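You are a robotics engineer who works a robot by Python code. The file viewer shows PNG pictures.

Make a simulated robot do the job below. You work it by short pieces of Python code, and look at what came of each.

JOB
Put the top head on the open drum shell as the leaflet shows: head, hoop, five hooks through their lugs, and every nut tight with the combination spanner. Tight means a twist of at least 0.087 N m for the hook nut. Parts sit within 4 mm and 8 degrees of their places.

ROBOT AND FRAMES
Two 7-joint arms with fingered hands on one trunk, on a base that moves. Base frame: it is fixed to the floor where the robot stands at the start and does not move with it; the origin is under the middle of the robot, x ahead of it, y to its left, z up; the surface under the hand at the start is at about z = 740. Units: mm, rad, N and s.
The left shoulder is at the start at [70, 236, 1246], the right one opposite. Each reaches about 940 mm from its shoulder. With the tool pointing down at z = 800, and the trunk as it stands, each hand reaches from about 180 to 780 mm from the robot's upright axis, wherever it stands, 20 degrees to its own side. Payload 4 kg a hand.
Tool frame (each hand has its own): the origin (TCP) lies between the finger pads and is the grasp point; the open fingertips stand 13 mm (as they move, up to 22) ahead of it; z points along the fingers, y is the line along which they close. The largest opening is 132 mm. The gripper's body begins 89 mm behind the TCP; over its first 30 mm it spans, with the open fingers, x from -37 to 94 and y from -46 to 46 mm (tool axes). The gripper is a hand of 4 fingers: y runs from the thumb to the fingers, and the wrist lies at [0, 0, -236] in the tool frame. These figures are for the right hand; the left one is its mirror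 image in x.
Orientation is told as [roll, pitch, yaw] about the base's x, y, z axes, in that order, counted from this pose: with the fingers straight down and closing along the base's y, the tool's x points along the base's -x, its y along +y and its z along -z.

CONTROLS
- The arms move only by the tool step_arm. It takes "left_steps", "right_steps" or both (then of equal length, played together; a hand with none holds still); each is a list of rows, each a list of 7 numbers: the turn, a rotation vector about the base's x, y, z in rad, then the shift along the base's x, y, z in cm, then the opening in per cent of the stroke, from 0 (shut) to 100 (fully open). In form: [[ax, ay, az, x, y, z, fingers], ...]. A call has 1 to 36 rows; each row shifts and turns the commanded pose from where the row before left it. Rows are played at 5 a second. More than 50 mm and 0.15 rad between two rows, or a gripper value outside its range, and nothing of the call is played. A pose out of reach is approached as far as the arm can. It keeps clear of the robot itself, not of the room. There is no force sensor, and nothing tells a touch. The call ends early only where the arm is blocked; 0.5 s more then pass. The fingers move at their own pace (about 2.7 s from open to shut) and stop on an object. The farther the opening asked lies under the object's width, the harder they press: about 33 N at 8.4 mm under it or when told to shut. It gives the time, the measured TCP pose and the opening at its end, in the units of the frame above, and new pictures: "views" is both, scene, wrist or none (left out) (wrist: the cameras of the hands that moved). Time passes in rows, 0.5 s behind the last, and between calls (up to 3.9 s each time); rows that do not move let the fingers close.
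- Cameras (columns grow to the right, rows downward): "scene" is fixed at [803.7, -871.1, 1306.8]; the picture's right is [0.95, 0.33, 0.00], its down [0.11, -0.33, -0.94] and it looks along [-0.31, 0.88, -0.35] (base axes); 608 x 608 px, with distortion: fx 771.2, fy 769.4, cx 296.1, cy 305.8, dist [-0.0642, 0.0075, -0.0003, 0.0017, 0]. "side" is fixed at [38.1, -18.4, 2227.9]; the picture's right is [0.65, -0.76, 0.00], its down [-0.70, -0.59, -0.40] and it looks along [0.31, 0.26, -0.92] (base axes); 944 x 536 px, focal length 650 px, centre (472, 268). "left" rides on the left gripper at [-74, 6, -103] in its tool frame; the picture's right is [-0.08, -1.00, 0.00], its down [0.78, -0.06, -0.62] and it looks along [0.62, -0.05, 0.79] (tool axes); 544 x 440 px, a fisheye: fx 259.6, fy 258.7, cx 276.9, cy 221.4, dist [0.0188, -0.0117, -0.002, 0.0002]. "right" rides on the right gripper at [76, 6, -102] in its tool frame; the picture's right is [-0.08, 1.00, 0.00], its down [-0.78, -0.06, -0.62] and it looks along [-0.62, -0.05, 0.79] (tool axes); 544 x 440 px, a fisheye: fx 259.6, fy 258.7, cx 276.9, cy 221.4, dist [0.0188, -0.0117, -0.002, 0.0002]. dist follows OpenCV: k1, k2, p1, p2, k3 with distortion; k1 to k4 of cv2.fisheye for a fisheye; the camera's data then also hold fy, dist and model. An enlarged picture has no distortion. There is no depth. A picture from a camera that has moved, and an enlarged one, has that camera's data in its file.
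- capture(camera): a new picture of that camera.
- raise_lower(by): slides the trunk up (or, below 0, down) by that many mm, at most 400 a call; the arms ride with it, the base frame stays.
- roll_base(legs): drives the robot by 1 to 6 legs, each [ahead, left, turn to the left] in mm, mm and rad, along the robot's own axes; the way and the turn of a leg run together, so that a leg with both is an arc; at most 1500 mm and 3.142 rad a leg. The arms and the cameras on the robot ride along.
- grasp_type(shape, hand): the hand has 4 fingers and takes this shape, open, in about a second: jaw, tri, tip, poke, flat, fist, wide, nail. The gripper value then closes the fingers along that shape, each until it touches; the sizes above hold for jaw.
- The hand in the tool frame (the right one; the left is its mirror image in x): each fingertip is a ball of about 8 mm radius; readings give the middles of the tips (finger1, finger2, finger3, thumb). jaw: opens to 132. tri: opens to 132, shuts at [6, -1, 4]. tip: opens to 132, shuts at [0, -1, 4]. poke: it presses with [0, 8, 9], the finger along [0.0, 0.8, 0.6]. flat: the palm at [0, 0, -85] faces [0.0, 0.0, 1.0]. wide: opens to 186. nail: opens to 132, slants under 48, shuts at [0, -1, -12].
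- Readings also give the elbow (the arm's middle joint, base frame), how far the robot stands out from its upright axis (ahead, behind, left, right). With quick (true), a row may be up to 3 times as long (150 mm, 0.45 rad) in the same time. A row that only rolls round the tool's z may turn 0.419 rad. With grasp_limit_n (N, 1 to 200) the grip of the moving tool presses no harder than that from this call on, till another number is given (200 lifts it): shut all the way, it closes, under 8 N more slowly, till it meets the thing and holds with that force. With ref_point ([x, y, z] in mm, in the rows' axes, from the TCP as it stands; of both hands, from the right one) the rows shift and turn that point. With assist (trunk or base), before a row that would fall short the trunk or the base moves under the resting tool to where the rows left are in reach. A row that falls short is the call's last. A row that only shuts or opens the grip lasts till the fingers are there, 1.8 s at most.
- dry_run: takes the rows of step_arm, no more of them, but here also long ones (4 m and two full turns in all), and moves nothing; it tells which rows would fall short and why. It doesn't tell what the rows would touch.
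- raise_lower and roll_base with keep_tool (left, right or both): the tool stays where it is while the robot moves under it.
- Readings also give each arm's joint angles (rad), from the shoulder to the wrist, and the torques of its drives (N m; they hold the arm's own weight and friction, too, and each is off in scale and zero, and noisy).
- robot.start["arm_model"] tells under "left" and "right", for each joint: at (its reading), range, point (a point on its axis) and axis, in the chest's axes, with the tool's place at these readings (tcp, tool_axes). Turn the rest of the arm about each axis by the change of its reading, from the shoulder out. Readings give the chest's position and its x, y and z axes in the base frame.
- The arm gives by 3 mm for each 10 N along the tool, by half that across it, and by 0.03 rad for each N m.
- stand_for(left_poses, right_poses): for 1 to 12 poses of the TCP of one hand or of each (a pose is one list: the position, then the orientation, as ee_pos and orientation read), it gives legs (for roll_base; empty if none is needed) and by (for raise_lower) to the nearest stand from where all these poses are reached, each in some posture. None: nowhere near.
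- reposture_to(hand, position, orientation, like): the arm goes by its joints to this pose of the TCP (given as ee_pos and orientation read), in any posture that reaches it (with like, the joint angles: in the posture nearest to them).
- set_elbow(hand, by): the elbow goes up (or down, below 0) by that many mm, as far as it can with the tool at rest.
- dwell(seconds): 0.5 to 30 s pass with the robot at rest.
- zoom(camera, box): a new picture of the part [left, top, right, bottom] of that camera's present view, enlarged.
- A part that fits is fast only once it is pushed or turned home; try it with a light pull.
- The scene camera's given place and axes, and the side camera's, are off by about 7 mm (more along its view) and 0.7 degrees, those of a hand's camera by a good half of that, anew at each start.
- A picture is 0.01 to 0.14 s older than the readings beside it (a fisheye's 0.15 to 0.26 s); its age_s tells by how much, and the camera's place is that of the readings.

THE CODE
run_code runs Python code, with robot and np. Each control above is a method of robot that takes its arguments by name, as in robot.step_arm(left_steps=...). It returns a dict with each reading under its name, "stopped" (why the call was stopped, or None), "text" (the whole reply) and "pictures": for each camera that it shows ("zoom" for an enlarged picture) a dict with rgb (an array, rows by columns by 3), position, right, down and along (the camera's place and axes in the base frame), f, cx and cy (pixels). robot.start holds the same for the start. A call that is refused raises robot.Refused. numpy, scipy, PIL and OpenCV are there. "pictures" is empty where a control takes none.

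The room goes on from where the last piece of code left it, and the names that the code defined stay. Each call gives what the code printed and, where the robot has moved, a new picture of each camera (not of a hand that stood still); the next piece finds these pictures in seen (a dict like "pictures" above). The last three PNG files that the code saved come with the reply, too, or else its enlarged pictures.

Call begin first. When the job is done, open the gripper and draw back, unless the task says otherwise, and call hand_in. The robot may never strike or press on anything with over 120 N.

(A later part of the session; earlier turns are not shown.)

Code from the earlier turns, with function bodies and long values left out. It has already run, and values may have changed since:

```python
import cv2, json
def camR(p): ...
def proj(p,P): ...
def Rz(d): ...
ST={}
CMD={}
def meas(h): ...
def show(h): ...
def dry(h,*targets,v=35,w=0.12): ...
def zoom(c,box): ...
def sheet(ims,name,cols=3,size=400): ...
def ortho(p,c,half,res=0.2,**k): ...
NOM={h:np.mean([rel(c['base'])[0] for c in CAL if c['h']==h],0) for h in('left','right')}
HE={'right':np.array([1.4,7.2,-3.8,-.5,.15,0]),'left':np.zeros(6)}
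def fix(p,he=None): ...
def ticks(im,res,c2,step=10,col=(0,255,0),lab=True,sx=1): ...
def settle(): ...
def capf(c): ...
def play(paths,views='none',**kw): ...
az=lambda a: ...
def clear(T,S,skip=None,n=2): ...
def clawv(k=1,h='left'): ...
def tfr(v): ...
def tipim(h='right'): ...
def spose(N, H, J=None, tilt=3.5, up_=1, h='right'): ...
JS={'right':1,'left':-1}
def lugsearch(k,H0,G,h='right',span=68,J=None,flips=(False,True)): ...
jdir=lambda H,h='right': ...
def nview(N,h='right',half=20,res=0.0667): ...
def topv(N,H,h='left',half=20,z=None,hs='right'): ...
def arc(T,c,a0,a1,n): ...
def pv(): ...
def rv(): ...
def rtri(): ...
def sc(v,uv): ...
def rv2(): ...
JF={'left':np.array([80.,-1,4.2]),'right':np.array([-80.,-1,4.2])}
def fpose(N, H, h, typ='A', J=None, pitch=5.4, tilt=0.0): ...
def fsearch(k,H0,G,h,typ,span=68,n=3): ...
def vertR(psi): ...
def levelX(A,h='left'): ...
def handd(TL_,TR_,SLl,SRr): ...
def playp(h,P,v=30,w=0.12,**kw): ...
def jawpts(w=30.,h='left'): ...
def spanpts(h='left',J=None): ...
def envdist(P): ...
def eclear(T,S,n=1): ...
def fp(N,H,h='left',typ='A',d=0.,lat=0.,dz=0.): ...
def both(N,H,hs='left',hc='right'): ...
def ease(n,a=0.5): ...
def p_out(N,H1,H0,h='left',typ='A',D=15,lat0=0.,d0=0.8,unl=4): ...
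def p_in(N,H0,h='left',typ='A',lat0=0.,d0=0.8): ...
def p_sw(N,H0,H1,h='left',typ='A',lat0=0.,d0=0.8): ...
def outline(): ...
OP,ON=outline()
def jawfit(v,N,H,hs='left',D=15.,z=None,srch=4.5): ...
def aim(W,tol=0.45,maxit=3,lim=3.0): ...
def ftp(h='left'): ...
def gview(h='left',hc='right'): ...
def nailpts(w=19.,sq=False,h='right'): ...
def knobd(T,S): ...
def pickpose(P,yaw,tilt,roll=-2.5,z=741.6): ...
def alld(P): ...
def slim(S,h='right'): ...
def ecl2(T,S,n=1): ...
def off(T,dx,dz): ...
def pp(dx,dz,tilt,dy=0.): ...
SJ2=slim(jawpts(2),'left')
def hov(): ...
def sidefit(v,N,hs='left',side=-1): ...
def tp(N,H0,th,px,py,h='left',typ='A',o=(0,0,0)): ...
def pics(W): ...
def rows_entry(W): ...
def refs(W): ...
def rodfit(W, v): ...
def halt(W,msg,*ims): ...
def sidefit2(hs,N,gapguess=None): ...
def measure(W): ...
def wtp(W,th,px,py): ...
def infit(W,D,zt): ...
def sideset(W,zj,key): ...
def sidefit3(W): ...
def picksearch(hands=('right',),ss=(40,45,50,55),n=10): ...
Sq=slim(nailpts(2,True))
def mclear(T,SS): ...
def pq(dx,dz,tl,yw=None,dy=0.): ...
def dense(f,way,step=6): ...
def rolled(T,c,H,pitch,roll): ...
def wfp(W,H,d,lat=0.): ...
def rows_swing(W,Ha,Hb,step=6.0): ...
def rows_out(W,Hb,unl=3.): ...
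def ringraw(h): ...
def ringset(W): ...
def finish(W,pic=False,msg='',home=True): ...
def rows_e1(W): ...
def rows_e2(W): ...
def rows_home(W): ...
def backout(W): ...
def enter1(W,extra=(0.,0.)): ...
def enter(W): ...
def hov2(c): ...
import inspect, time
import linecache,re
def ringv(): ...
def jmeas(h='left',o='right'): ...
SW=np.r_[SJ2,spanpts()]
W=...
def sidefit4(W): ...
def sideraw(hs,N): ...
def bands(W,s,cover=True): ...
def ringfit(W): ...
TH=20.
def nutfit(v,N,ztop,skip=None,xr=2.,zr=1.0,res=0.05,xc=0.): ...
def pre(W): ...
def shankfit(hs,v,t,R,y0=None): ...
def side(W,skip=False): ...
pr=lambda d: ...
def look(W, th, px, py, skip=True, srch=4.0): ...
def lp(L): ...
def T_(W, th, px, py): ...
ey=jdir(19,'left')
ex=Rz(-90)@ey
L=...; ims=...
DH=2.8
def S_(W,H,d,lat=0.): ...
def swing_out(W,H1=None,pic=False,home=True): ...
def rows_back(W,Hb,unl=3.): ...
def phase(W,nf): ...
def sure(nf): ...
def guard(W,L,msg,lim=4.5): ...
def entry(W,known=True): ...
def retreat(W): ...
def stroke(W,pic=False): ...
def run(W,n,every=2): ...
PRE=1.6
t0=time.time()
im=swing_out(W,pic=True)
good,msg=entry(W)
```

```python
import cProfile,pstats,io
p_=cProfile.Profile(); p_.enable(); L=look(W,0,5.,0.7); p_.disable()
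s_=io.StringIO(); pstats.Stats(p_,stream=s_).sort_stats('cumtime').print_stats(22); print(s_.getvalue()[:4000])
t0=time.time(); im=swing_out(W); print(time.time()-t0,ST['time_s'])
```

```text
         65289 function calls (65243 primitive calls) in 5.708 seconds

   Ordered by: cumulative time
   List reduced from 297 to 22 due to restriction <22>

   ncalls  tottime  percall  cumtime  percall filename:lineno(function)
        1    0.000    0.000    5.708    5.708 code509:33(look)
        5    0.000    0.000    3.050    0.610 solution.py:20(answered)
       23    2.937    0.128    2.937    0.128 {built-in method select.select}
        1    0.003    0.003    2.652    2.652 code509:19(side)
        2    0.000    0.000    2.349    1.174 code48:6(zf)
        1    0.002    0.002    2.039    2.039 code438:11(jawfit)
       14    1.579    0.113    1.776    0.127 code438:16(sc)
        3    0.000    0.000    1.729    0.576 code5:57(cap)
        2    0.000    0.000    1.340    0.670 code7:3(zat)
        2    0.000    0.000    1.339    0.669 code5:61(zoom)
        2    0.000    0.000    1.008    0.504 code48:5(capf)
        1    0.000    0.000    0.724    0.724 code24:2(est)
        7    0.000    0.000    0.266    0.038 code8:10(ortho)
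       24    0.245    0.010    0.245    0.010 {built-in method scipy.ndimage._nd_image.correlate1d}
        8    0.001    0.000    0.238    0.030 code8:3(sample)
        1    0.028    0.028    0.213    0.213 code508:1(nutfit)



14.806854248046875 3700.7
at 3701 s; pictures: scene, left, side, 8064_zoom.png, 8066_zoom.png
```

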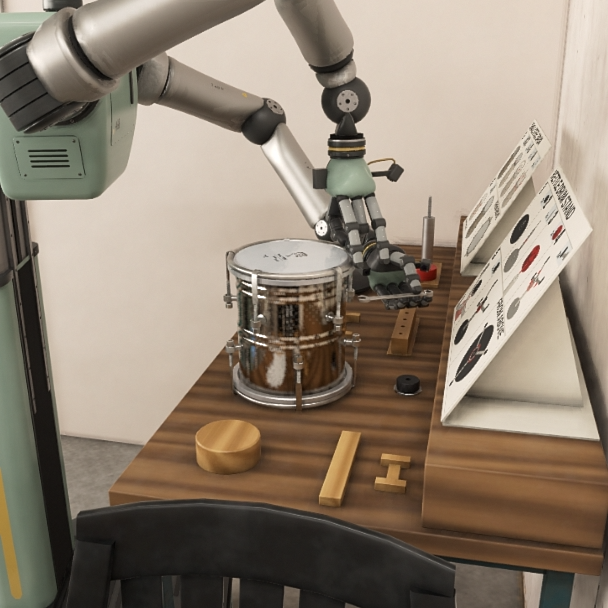

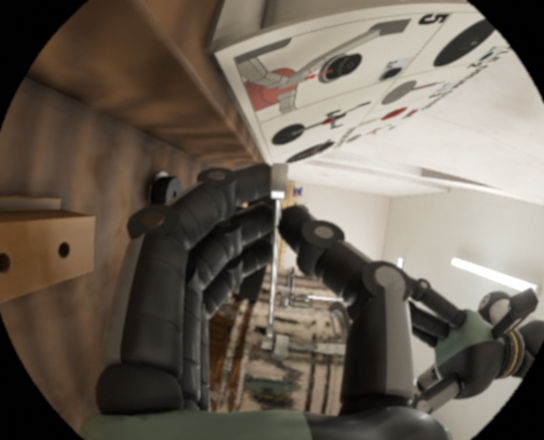

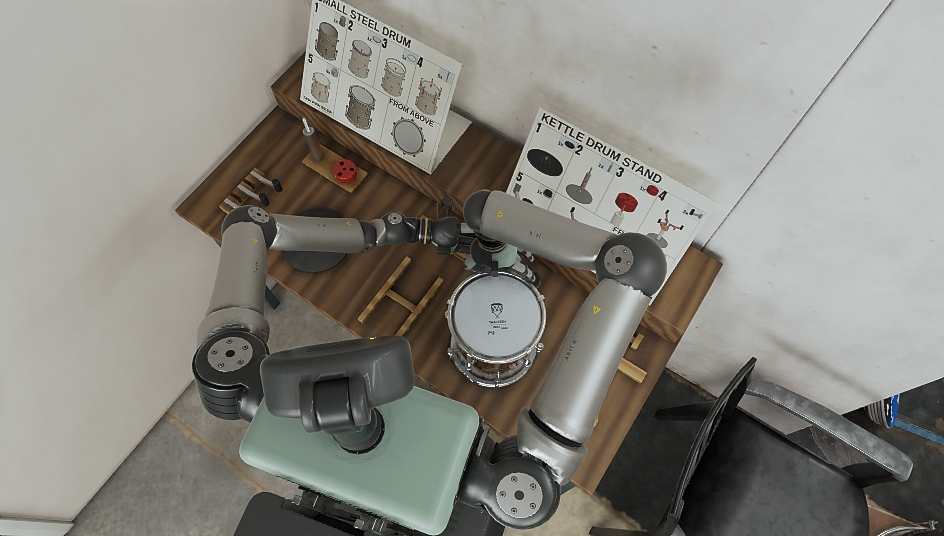

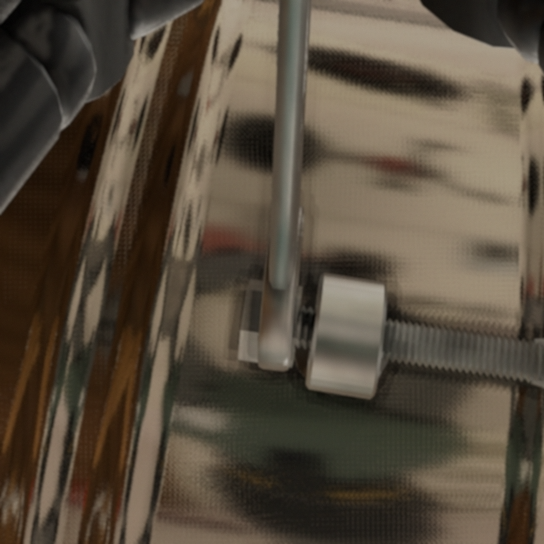

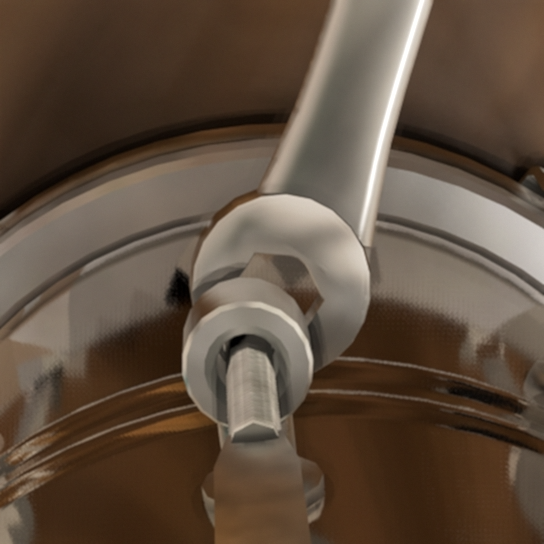

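```python
BOX={}
def zq(c,P,half,key):
    # enlarged picture with a remembered box (no overview picture first)
    settle()
    if key not in BOX:
        b=capf(c); uv=proj(b,P)[0]; s=half/np.linalg.norm(np.array(P,float)-b['position'])*b['f']; H,Wd=b['rgb'].shape[:2]
        BOX[key]=[max(uv[0]-s,0),max(uv[1]-s,0),min(uv[0]+s,Wd),min(uv[1]+s,H)]
    z=zoom(c,BOX[key]); return fix(z),z
def jawfit(v,N,H,hs='left',D=15.,z=None,srch=4.5):
    j=jdir(H,hs); ex=Rz(-90)@j; c=N-j*6; c=c.copy(); c[2]=N[2]+1.2 if z is None else z; res=0.08; half=24
    im=ortho(v,c,half,res,ex=ex,ey=-j); n=im.shape[0]; c0=(n-1)/2; I=cv2.GaussianBlur(im.astype(np.float32),(0,0),1.6)
    gx=cv2.Sobel(I,-1,1,0,ksize=1)/2; gy=cv2.Sobel(I,-1,0,1,ksize=1)/2; A,B,C=(gx*gx).sum(-1),(gx*gy).sum(-1),(gy*gy).sum(-1); r=int(srch/res); pad=r+60; M={}
    def mp(b):
        if b not in M:
            a=b*np.pi/24; cs,sn=np.float32(np.cos(a)),np.float32(np.sin(a)); g=np.maximum(A*cs*cs+2*B*cs*sn+C*sn*sn,0); t=np.maximum(A+C-g,0); M[b]=np.pad(np.sqrt(np.sqrt(g))-np.sqrt(np.sqrt(t)),pad,mode='edge')
        return M[b]
    def sc(a):
        Rm=Rz(a)[:2,:2]; P=OP@Rm.T; Nn=ON@Rm.T; S=np.zeros((2*r+1,2*r+1),np.float32)
        for p,q in zip(P,Nn):
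            x=int(round(c0+p[0]/res))+pad; y=int(round(c0+(p[1]+D-6)/res))+pad; S+=mp(int(round(np.arctan2(q[1],q[0])/np.pi*24))%24)[y-r:y+r+1,x-r:x+r+1]
        k=np.unravel_index(S.argmax(),S.shape); return (S[k]/len(P),(k[1]-r)*res,(k[0]-r)*res,a)
    best=max(sc(a) for a in range(-7,8)); best=max([best,sc(best[3]-0.5),sc(best[3]+0.5)])
    s,u,w,a=best; im=im.copy()
    for p in OP@Rz(a)[:2,:2].T: cv2.circle(im,(int(round(c0+(p[0]+u)/res)),int(round(c0+(p[1]+D-6+w)/res))),1,(0,255,0),-1)
    cv2.drawMarker(im,(int(c0),int(c0-6/res)),(255,0,0),0,14)
    return dict(lat=-u,dep=w,ang=-a,s=float(s),im=im)
src=inspect.getsource(side).replace("t,R=est(hs); J=JF[hs]; sg=np.sign(J[0]); v=zf(hs,t+R@J-R[:,0]*sg*9,35);","settle(); t,R=meas(hs); J=JF[hs]; sg=np.sign(J[0]); v,z_=zq(hs,t+R@J-R[:,0]*sg*9,35,('side',hs)); t,R=est(hs,z_);")
def redef(src,name):
    fn='redef_'+name+str(time.time()); linecache.cache[fn]=(len(src),None,src.splitlines(True),fn); exec(compile(src,fn,'exec'),globals())
redef(src,'side')
redef(inspect.getsource(look).replace("v=zf(W['hc'],W['N0']-jdir(H,hs)*6,32)","v=zq(W['hc'],W['N0']-jdir(W['H1']-W['sw']+TH,hs)*9,35,('top',W['k'],W['hc'],W.get('id',0)))[0]"),'look')
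def ringraw(h):
    sg=np.sign(JF[h][0]); c=np.array([-23.*sg,0,4.8]); settle(); t,R=meas(h); v,_=zq(h,t+R@c,20,('ring',h)); q=dict(v)
    Rm=v['tool'][1]; Rc=Rm.T@camR(v); he=HE.get(h,np.zeros(6)); q['right'],q['down'],q['along']=Rc.T; q['position']=NOM[h]+Rc@he[:3]
    return ortho(q,c,(18,10),0.1,ex=(sg,0,0),ey=(0,1,0))
t0=time.time(); L=look(W,20,7,-12,False); print(lp(L),time.time()-t0); t0=time.time(); L=look(W,20,7,-12,False); print(lp(L),time.time()-t0)
t0=time.time(); run(W,4); print(time.time()-t0,W['c'])
```

```text
tip 6.4 -12.5 e -1.0 -0.6 u -0.3 -0.2 z 874.7(5.6) a 0.0 s 3.0 ph 1(7.0,2.0) 7.933672904968262
tip 6.4 -12.5 e -1.0 -0.6 u -0.3 -0.2 z 874.7(5.7) a 0.0 s 3.0 ph 1(7.0,2.0) 1.9679505825042725
  retry n16 g2.32(2.5) dp -2 ring -0.1 e 0.6 0.5 -1.7| 8.4 -3.0| 5.3 -0.8| 5.3 -0.7| 5.3 -1.0| in 4.9 -2.8 u 0.7 dz 0.2 a -0.5 dp -14? 3708
Traceback (most recent call last):
  File "code512", line 69, in run
    im=stroke(W,(n-1-i)%every==0)
  File "code512", line 61, in stroke
    good,msg=entry(W,known); print('' if good else '  retry',msg,round(ST['time_s']))
             ~~~~~^^^^^^^^^
  File "code512", line 28, in entry
    if abs(dp)>W.get('dpmax',30) or H+TH>W['H1']+W.get('Hhi',3.): halt(W,msg+' H %.0f '%H+lp(L),nf['im'],L['s']['im'])
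                                                                  ~~~~^^^^^^^^^^^^^^^^^^^^^^^^^^^^^^^^^^^^^^^^^^^^^^^^
  File "code463", line 15, in halt
    sheet(list(ims),'c.png',2,600); raise RuntimeError(msg)
                                    ^^^^^^^^^^^^^^^^^^^^^^^
RuntimeError: n16 g2.32 rephase -11 H 67 tip 7.9 -13.2 e 0.4 -1.3 u -0.5 -0.1 z 873.5(5.9) a 0.0 s 3.1 ph 53(6.1,2.4)
at 3711 s; pictures: scene, side, c.png, a.png
```

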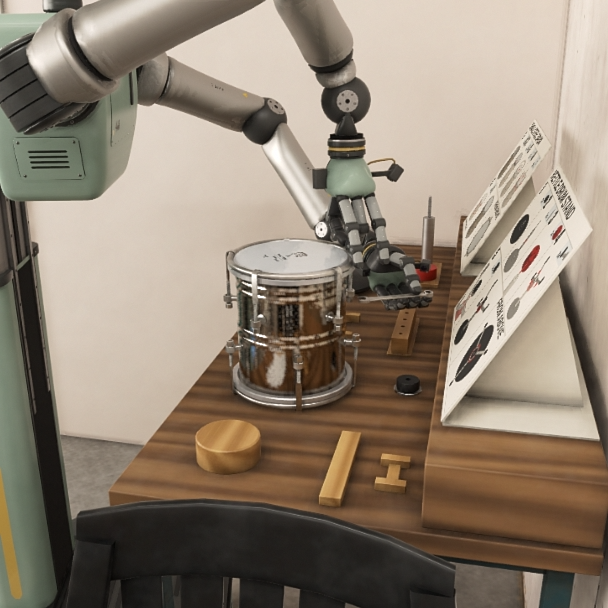

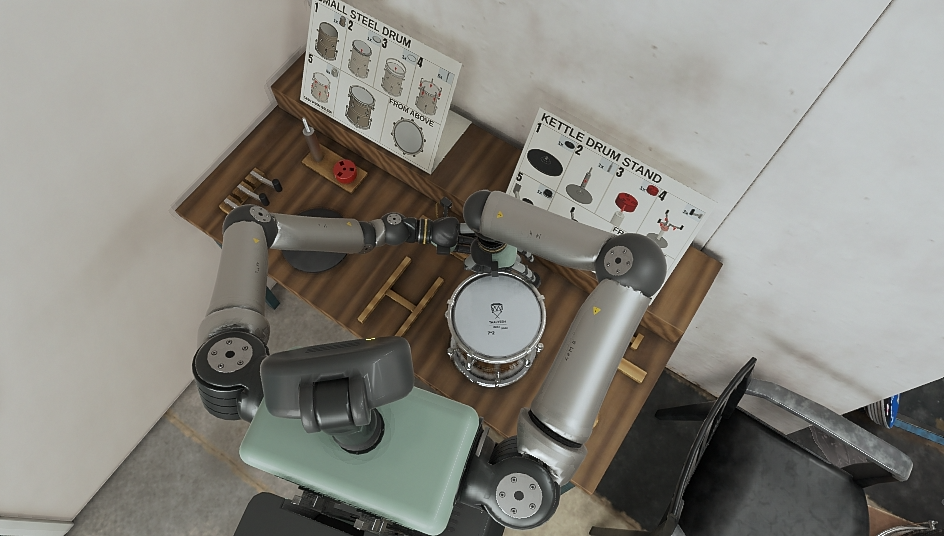

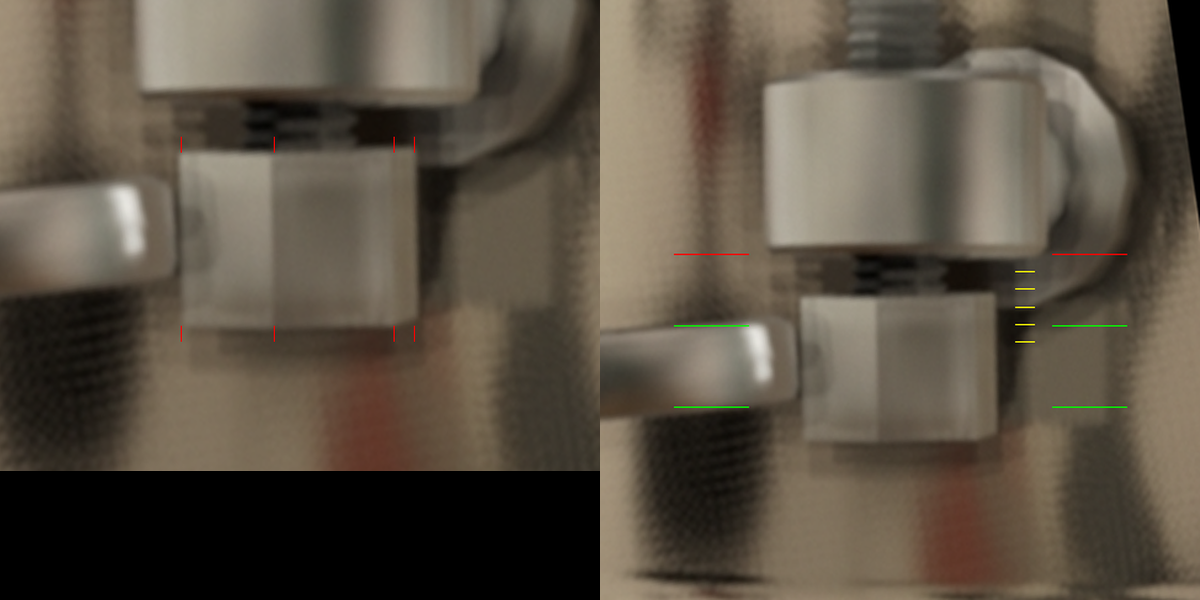

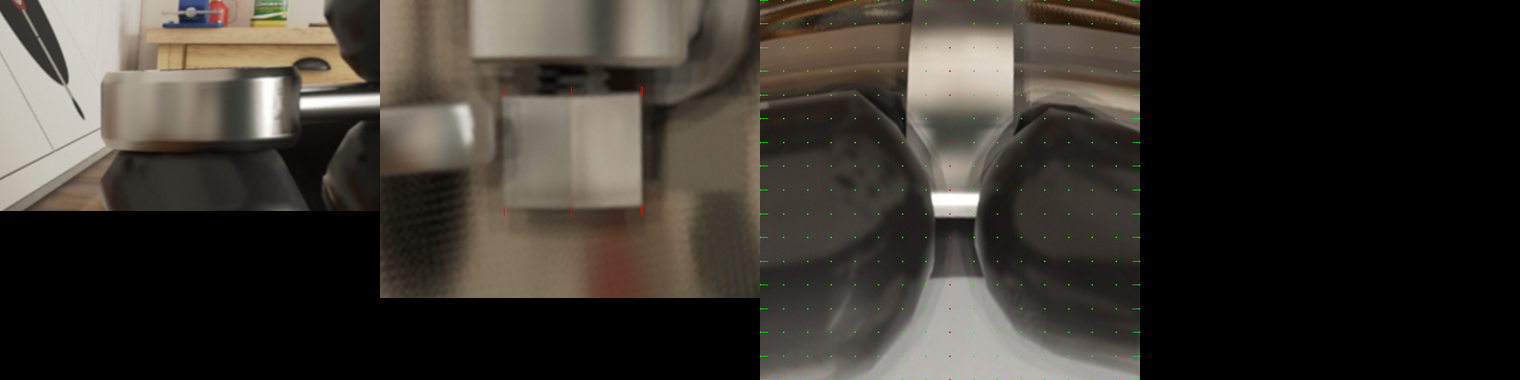

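```python
for H in (-5,0,5,10,16,80,85,90,95):
    T=S_(W,H,DH); 
    print(H,clear(T,SW,n=2),ecl2(T,SW) if 'ecl2' in globals() else None,round(handd(T,CMD['right'],SW,Sq)))
print(dry('left',S_(W,30,17),S_(W,15,17),S_(W,5,17),S_(W,5,3)))
print(dry('left',S_(W,60,17),S_(W,80,17),S_(W,90,17),S_(W,90,3)))
```

```text
-5 [(-12.3, 'hook3', 93), (-4.5, 'lug3', 93)] [(-5.7, 'leaflet', 92)] 74
0 [(-12.3, 'hook3', 93), (-4.5, 'lug3', 93)] [(-0.0, 'leaflet', 92)] 80
5 [(-12.3, 'hook3', 93), (-4.5, 'lug3', 93)] [(15.0, 'leaflet', 91)] 81
10 [(-12.3, 'hook3', 93), (-4.5, 'lug3', 93)] [(25.9, 'shelf', 57)] 81
16 [(-12.3, 'hook3', 93), (-4.5, 'lug3', 93)] [(30.6, 'shelf', 52)] 81
80 [(-12.3, 'hook3', 93), (-4.5, 'lug3', 93)] [(65.7, 'block', 52)] 81
85 [(-12.3, 'hook3', 93), (-4.5, 'lug3', 93)] [(67.1, 'H', 57)] 80
90 [(-12.3, 'hook3', 93), (-4.5, 'lug3', 93)] [(67.1, 'H', 57)] 80
95 [(-12.3, 'hook3', 93), (-4.5, 'lug3', 93)] [(67.1, 'H', 57)] 80
every row is in reach
left fingertips at the last pose, as now bent (base frame): [[617.0, 309.0, 860.0], [594.0, 306.0, 861.0], [571.0, 304.0, 862.0], [594.0, 306.0, 878.0]]
every row is in reach
left fingertips at the last pose, as now bent (base frame): [[491.0, 422.0, 860.0], [493.0, 399.0, 861.0], [493.0, 376.0, 862.0], [493.0, 399.0, 878.0]]
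at 3711 s; pictures: scene, side
```

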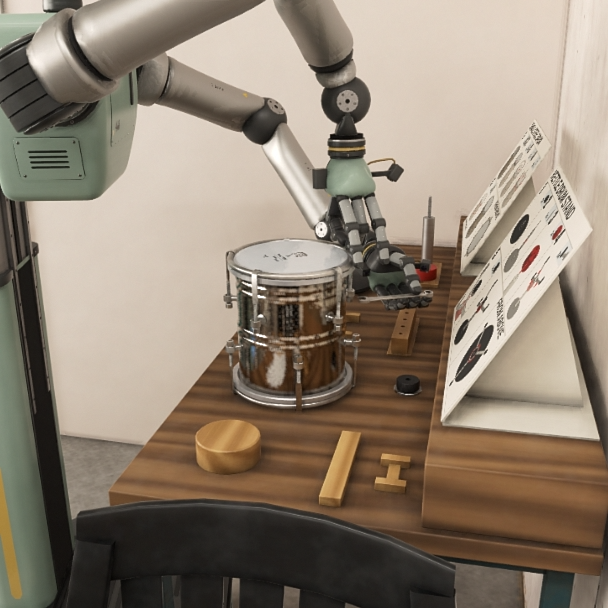

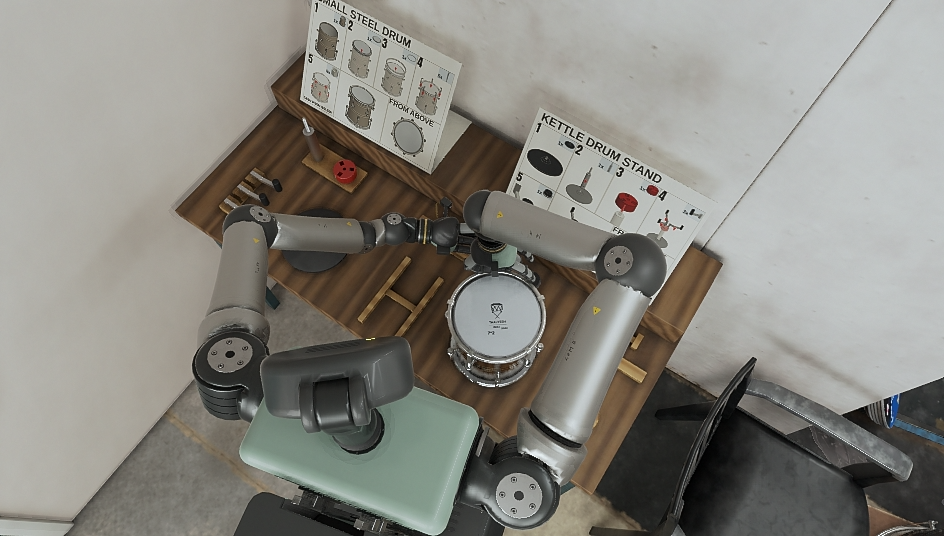

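```python
print([(H,clear(S_(W,H,DH),SJ2,n=1)) for H in (80,90,100)])
YT=-2.1; LOG=[]
def entry(W,known=True):
    hs=W['hs']; zt=lambda: 879.8-max(W['gap'],0)-4-W['low']; c=W['c']; msg='n%d g%.2f'%(W['n'],W['gap'])
    for k in range(3):
        L=look(W,TH,7.,-12,False,5.); nf=L['s']['nf']; dp=phase(W,nf); guard(W,L,msg,5.)
        if not sure(nf) and not known:
            for a in (8,14):
                play({hs:[T_(W,TH+a*q,7.,-12.5) for q in (0.5,1,1)]}); nf=side(W)['nf']; play({hs:[T_(W,TH+a*q,7.,-12) for q in (0.5,0)]}); dp=phase(W,nf)
                if sure(nf): break
            else: halt(W,msg+' unsure '+lp(L),L['s']['nf']['im'],nf['im'])
        if sure(nf) and abs(dp)>3.5:
            H=(W['H0']+dp-W['Hmin'])%60+W['Hmin']; msg+=' rephase %.0f'%dp
            if H+TH>W['Hmax']: halt(W,msg+' H %.0f '%H+lp(L),nf['im'],L['s']['im'])
            Ho=W['H0']; m=int(abs(H-Ho)/6)+1; P=[]
            for s in ease(m+1,0.3): W['H0']=Ho+(H-Ho)*s; P.append(T_(W,TH,7.,-12-1.5*np.sin(np.pi*s)))
            W['H0']=H; play({hs:P}); known=True; continue
        if sure(nf): W['H0']+=0.6*dp
        break
    rx,_=ringfit(W); msg+='(%.1f) dp %.0f%s ring %.1f'%(L['s']['gap'],dp,'' if sure(nf) else '?',rx); W['L0']=L; b=W.setdefault('b',1.2); yf=YT-b
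    e=np.array([7.,-12])-L['tip']; c[:2]+=[0.8*e[0] if e[0]>0 else 0.3*e[0],0.8*e[1]]; c[2]+=0.6*np.clip(zt()-L['s']['zj'],-3,3); msg+=' e %.1f %.1f %.1f'%(*e,zt()-L['s']['zj'])
    play({hs:[T_(W,TH,7.4,y) for y in (-10.5,-7.5,-5,yf-0.3,yf)]}); L=look(W,TH,7.,yf); guard(W,L,msg); fx,fy=L['tip']; msg+='| %.1f %.1f'%(fx,fy); W['L1']=W['L']=L
    if fx<5.5: c[0]+=2.2; play({hs:[T_(W,TH,7.4,yf-1)]*2+[T_(W,TH,7.4,yf)]*2}); L=look(W,TH,7.,yf); fx,fy=L['tip']; msg+='| %.1f %.1f'%(fx,fy)
    y=yf+np.clip(yf-fy,-2,2); c[2]+=0.5*np.clip(zt()-L['s']['zj'],-3,3); x=7.4-max(fx-5.2,0)-PRE; x0=7.4
    for k in range(4):
        play({hs:[T_(W,TH,x0+(x-x0)*s,y) for s in (0.,0.4,0.75,1,1)]})
        L=look(W,TH,5.,YT); guard(W,L,msg); tx,ty=L['tip']; msg+='| %.1f %.1f'%(tx,ty); W['L']=L
        if k==0 and 4.7<tx<5.7: W['b']=float(np.clip(b+0.35*(ty-YT),0,2))
        if abs(zt()-L['s']['zj'])>3.2: return False,msg+' off z %.1f'%(zt()-L['s']['zj'])
        if 4.75<tx<5.6 and abs(ty-YT)<0.5: break
        if k==3: return False,msg+' no fit'
        if tx>=5.6 and abs(ty-YT)<0.8: x0=x; x-=tx-5.2+0.6; y+=0.5*(YT-ty); continue
        x0=x+PRE+2.2+max(5.2-tx,0); play({hs:[T_(W,TH,x+(x0-x)*s,y) for s in (0.5,1)]}); y+=np.clip(YT-ty,-1.5,1.5)
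        if tx>=5.6: x-=tx-5.2+0.3
    W['cm']=0.5*W.get('cm',c[:2])+0.5*c[:2]; y+=0.5*(YT-ty); y0=ty
    play({hs:[T_(W,th,x,y+dy) for th,dy in ((17,0.1),(13,0.3),(8,0.5),(4,0.7),(2,0.9))]})
    L=look(W,2,5.,YT); guard(W,L,msg); W['L']=L; nf=L['s']['nf']; dp=phase(W,nf); tx,ty=L['tip']; msg+='| sq %.1f %.1f u %.1f dp %.0f%s'%(tx,ty,L['u'][1],dp,'' if sure(nf) else '?'); W['th']=0
    if (sure(nf) and abs(dp)>6) or abs(tx-5.2)>0.65: return False,msg
    y+=0.9; d=np.clip(0.3-ty,1.5,3.3); u0=L['u'][1]
    play({hs:[T_(W,th,x+dx,y+d*s) for th,dx,s in ((1,0,0.35),(0,0.1,0.7),(0,0.4,1))]})
    L=look(W,0,5.,0.); guard(W,L,msg); W['L']=L; nf=L['s']['nf']; dp=phase(W,nf); tx,ty=L['tip']; dz=zt()-L['s']['zj']; msg+='| in %.1f %.1f u %.1f dz %.1f a %.1f dp %.0f%s'%(tx,ty,L['u'][1],dz,L['f']['ang'],dp,'' if sure(nf) else '?')
    W['cd']=c[1]+(y+d-ty)*0.9; c[2]+=0.5*np.clip(dz,-2,2); W['xl']=5.2-x-0.4-c[0]
    good=ty>-1.3 and abs(tx-5.2)<0.7 and abs(dz)<3.3 and not (sure(nf) and abs(dp)>7) and (sure(nf) or ty>-0.8)
    if good: W.pop('th')
    return good,msg
def swing_out(W,H1=None,pic=False,home=True):
    hs=W['hs']; H0=W['H0']; H1=W['H1'] if H1 is None else H1; n=max(2,int(np.ceil((H1-H0)/6.))); xl=np.clip(W.get('xl',0.5),-2,2)
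    P=[S_(W,H0,DH+2.4,xl*0.8),S_(W,H0,DH+1.,xl*0.6),S_(W,H0,DH,xl*0.3)] if home else []
    P+=[S_(W,H0+(H1-H0)*s,DH) for s in ease(n,0.5)]; im=None
    if pic: play({hs:P}); im=side(W,True)['im']; P=[]
    else: P+=[P[-1]]
    dg=(H1-H0-3)/360; W['N']=W['N']+[0,0,min(dg,max(W['gap'],0))]; W['gap']-=dg; W['n']+=1; W['H0']=H1-W['sw']
    play({hs:P+rows_back(W,H1)}); return im
W.update(H1=90.,sw=63.,Hmin=12.,Hmax=94.,known=False); W['gap']+=0.03
good,msg=entry(W,False); print(good,msg); show('left')
sheet([W['L0']['s']['nf']['im'],W['L']['f']['im'],W['L']['s']['nf']['im']],'a.png',3,500)
```

```text
[(80, [(28.9, 'lug4', 88)]), (90, [(7.6, 'lug4', 89)]), (100, [(-14.0, 'lug4', 87)])]
True n16 g2.35 rephase -11(2.3) dp -2 ring -0.2 e 1.2 0.6 -0.5| 7.3 -4.0| 5.3 -1.5| 5.4 -2.6| sq 5.4 -2.3 u 0.3 dp 1| in 5.1 0.8 u 0.2 dz -0.3 a 2.0 dp 1
left pos [530.1 398.2 868.2] ori [-83.022   0.229  66.062] w 2.2 err [ 0.626 -0.318  1.078] [-0.137  0.256  0.216] q [ 1.052  0.737 -2.098  1.784  0.792 -0.185 -2.094]
at 3723 s; pictures: scene, left, side, a.png
```

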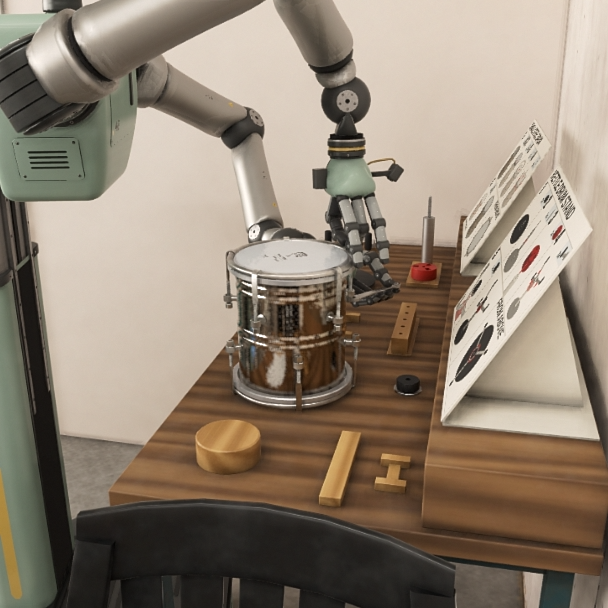

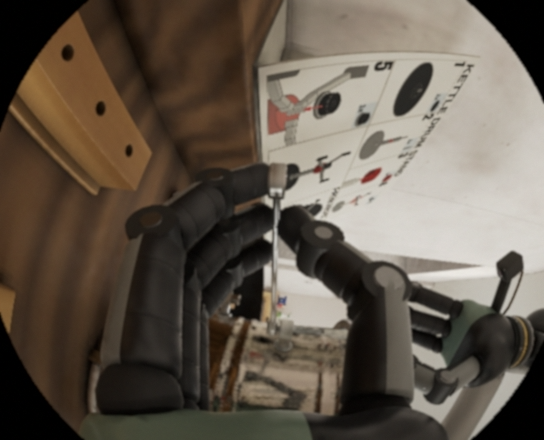

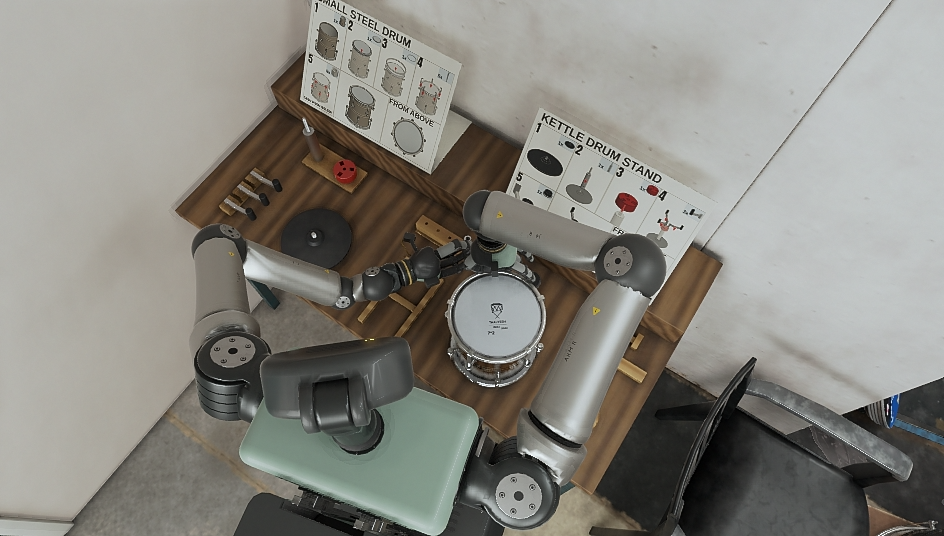

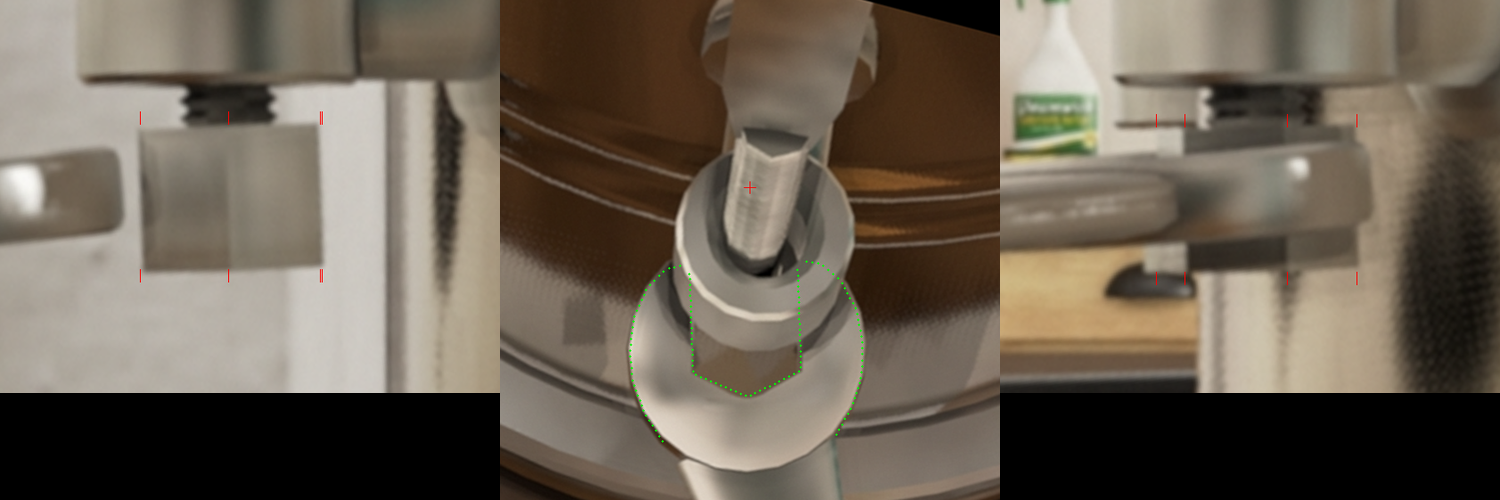

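```python
W.update(H1=85.,Hmin=8.,Hmax=88.5,known=True); swing_out(W)
t0=time.time(); run(W,4); print(time.time()-t0,W['c'],W['b'])
```

```text
retry n17 g2.30(2.5) dp -1 ring 0.1 e 0.2 1.1 -1.0| 7.3 -3.9| 5.4 -1.2| 4.4 -4.6| 5.4 -1.4| 4.5 -4.6 no fit 3739
 n17 g2.30(2.4) dp -1 ring -0.1 e -0.0 1.1 0.4| 7.2 -2.8| 5.5 -2.4| sq 5.3 -2.9 u -0.1 dp -0| in 5.3 0.1 u 0.0 dz 1.6 a 0.0 dp -1 3748
  retry n18 g2.13(2.1) dp -0? ring -0.1 e 1.0 0.4 3.3| 8.6 -2.6| 5.5 -2.6| 2.8 -5.5| 5.4 -1.2| 5.4 -2.4| sq 5.0 -3.3 u 0.7 dp -2?| in 5.0 -2.9 u 0.7 dz -0.6 a 0.0 dp -12 3768
 n18 g2.13 rephase -11(2.3) dp 1 ring -2.2 e -1.9 2.6 2.9| 9.3 -3.0| 5.6 -1.9| 5.6 -1.8| sq 5.3 -3.1 u 0.5 dp -1| in 5.5 0.7 u 0.6 dz 0.5 a -1.0 dp -1 3782
  retry n19 g1.94(2.1) dp -1 ring -2.5 e -2.9 -0.1 -1.7| 9.1 -3.8| 5.4 -1.9| sq 5.2 -3.5 u 0.7 dp -3| in 5.1 -2.9 u 0.8 dz -0.5 a -0.5 dp -24? 3797
Traceback (most recent call last):
  File "code512", line 61, in stroke
    good,msg=entry(W,known); print('' if good else '  retry',msg,round(ST['time_s']))
             ~~~~~^^^^^^^^^
  File "code516", line 6, in entry
    L=look(W,TH,7.,-12,False,5.); nf=L['s']['nf']; dp=phase(W,nf); guard(W,L,msg,5.)
                                                                   ~~~~~^^^^^^^^^^^^
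  File "code512", line 21, in guard
    if f['s']<1.3 or s['sc']<3.0 or np.abs(L['e']).max()>lim or abs(f['ang']-W['ang0'])>4.5 or np.abs(L['ld']).max()>W.get('lugmax',1.0) or ft[1,1]-ft[3,1]<12.5: halt(W,'guard '+msg+' | '+lp(L)+' lug %s fy %s'%(L['ld'],ft[:,1]),f['im'],s['im'],s['k']['im'],s['nf']['im'])
                                                                                                                                                                  ~~~~^^^^^^^^^^^^^^^^^^^^^^^^^^^^^^^^^^^^^^^^^^^^^^^^^^^^^^^^^^^^^^^^^^^^^^^^^^^^^^^^^^^^^^^^^^^^^^^^^^^^^^^^^
  File "code463", line 15, in halt
    sheet(list(ims),'c.png',2,600); raise RuntimeError(msg)
                                    ^^^^^^^^^^^^^^^^^^^^^^^
RuntimeError: guard n19 g1.94 rephase -12 | tip 7.4 -13.6 e -0.1 -1.5 u -0.5 0.1 z 872.6(5.2) a 1.0 s 2.6 ph 53(5.6,0.5) lug [-0.149 -0.222] fy [ 7.5  5.   6.1 -6.8]
at 3801 s; pictures: scene, left, side, c.png, a.png
```

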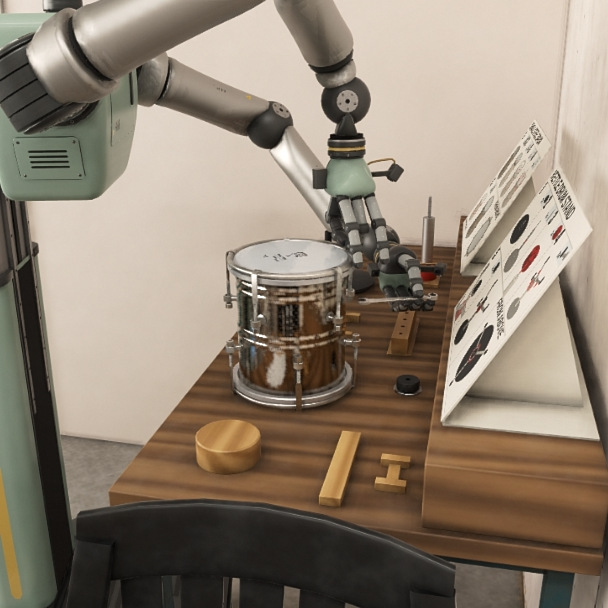

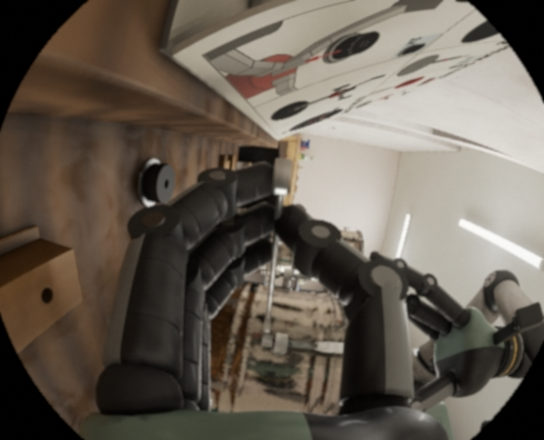

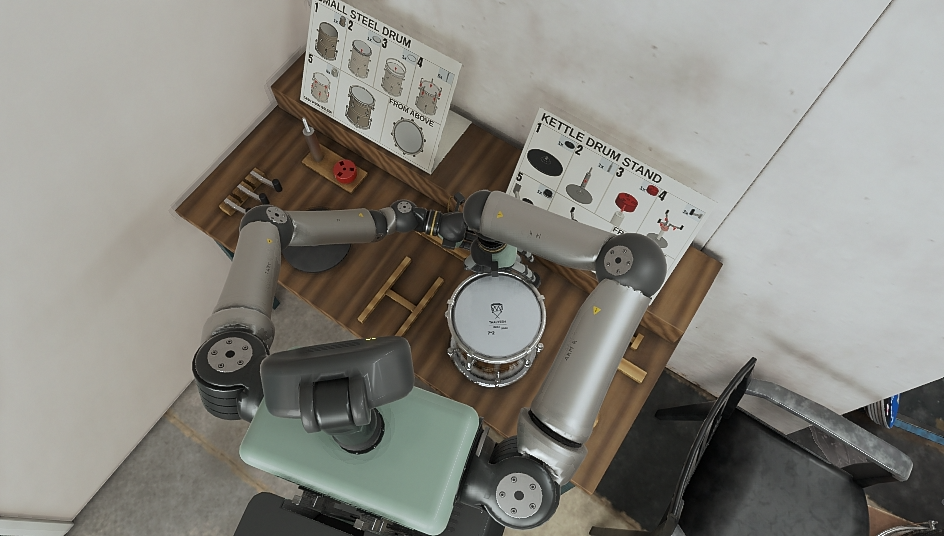

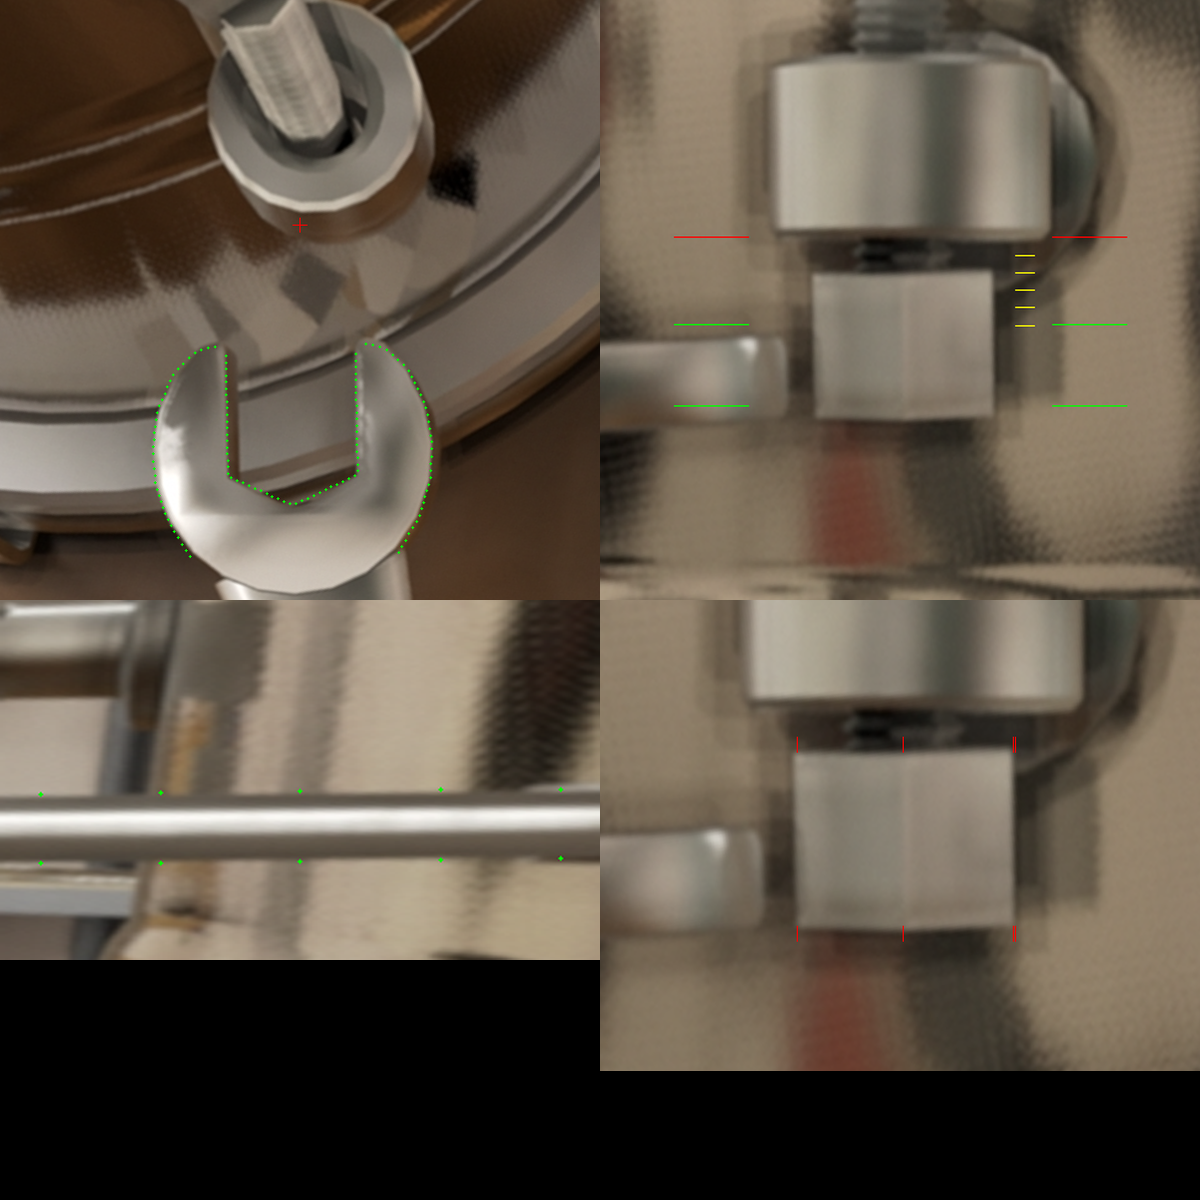

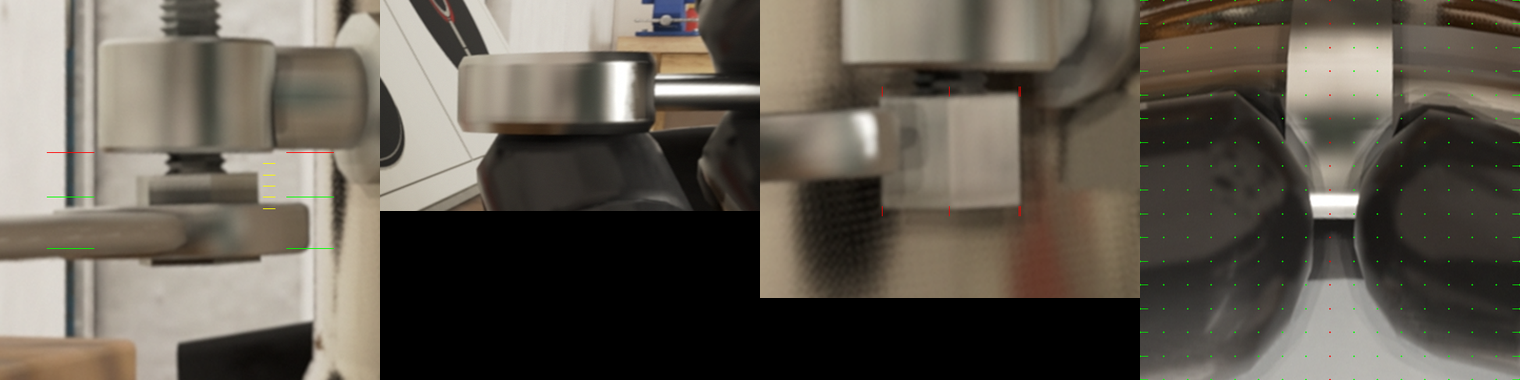

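```python
print(ringfit(W)); ftp(); print(np.round(OP[np.argsort(OP[:,1])[:12]],2).tolist())
sheet(W['bad']+[ticks(W['rim'],0.1,0,2),W['L1']['f']['im']],'a.png',2,760)
```

```text
(-2.65, 2.83)
left w 0.0 fy [ 7.5  5.   6.1 -6.8] fz [4.1 6.2 5.9 2.7] fx [-22.8   0.2  23.2  -0.4]
[[-6.07, -6.74], [6.07, -6.74], [6.62, -6.62], [-6.62, -6.62], [-7.18, -6.51], [7.18, -6.51], [7.68, -6.24], [-7.68, -6.24], [-5.2, -5.94], [5.2, -5.94], [8.14, -5.83], [-8.14, -5.83]]
at 3801 s; pictures: a.png
```

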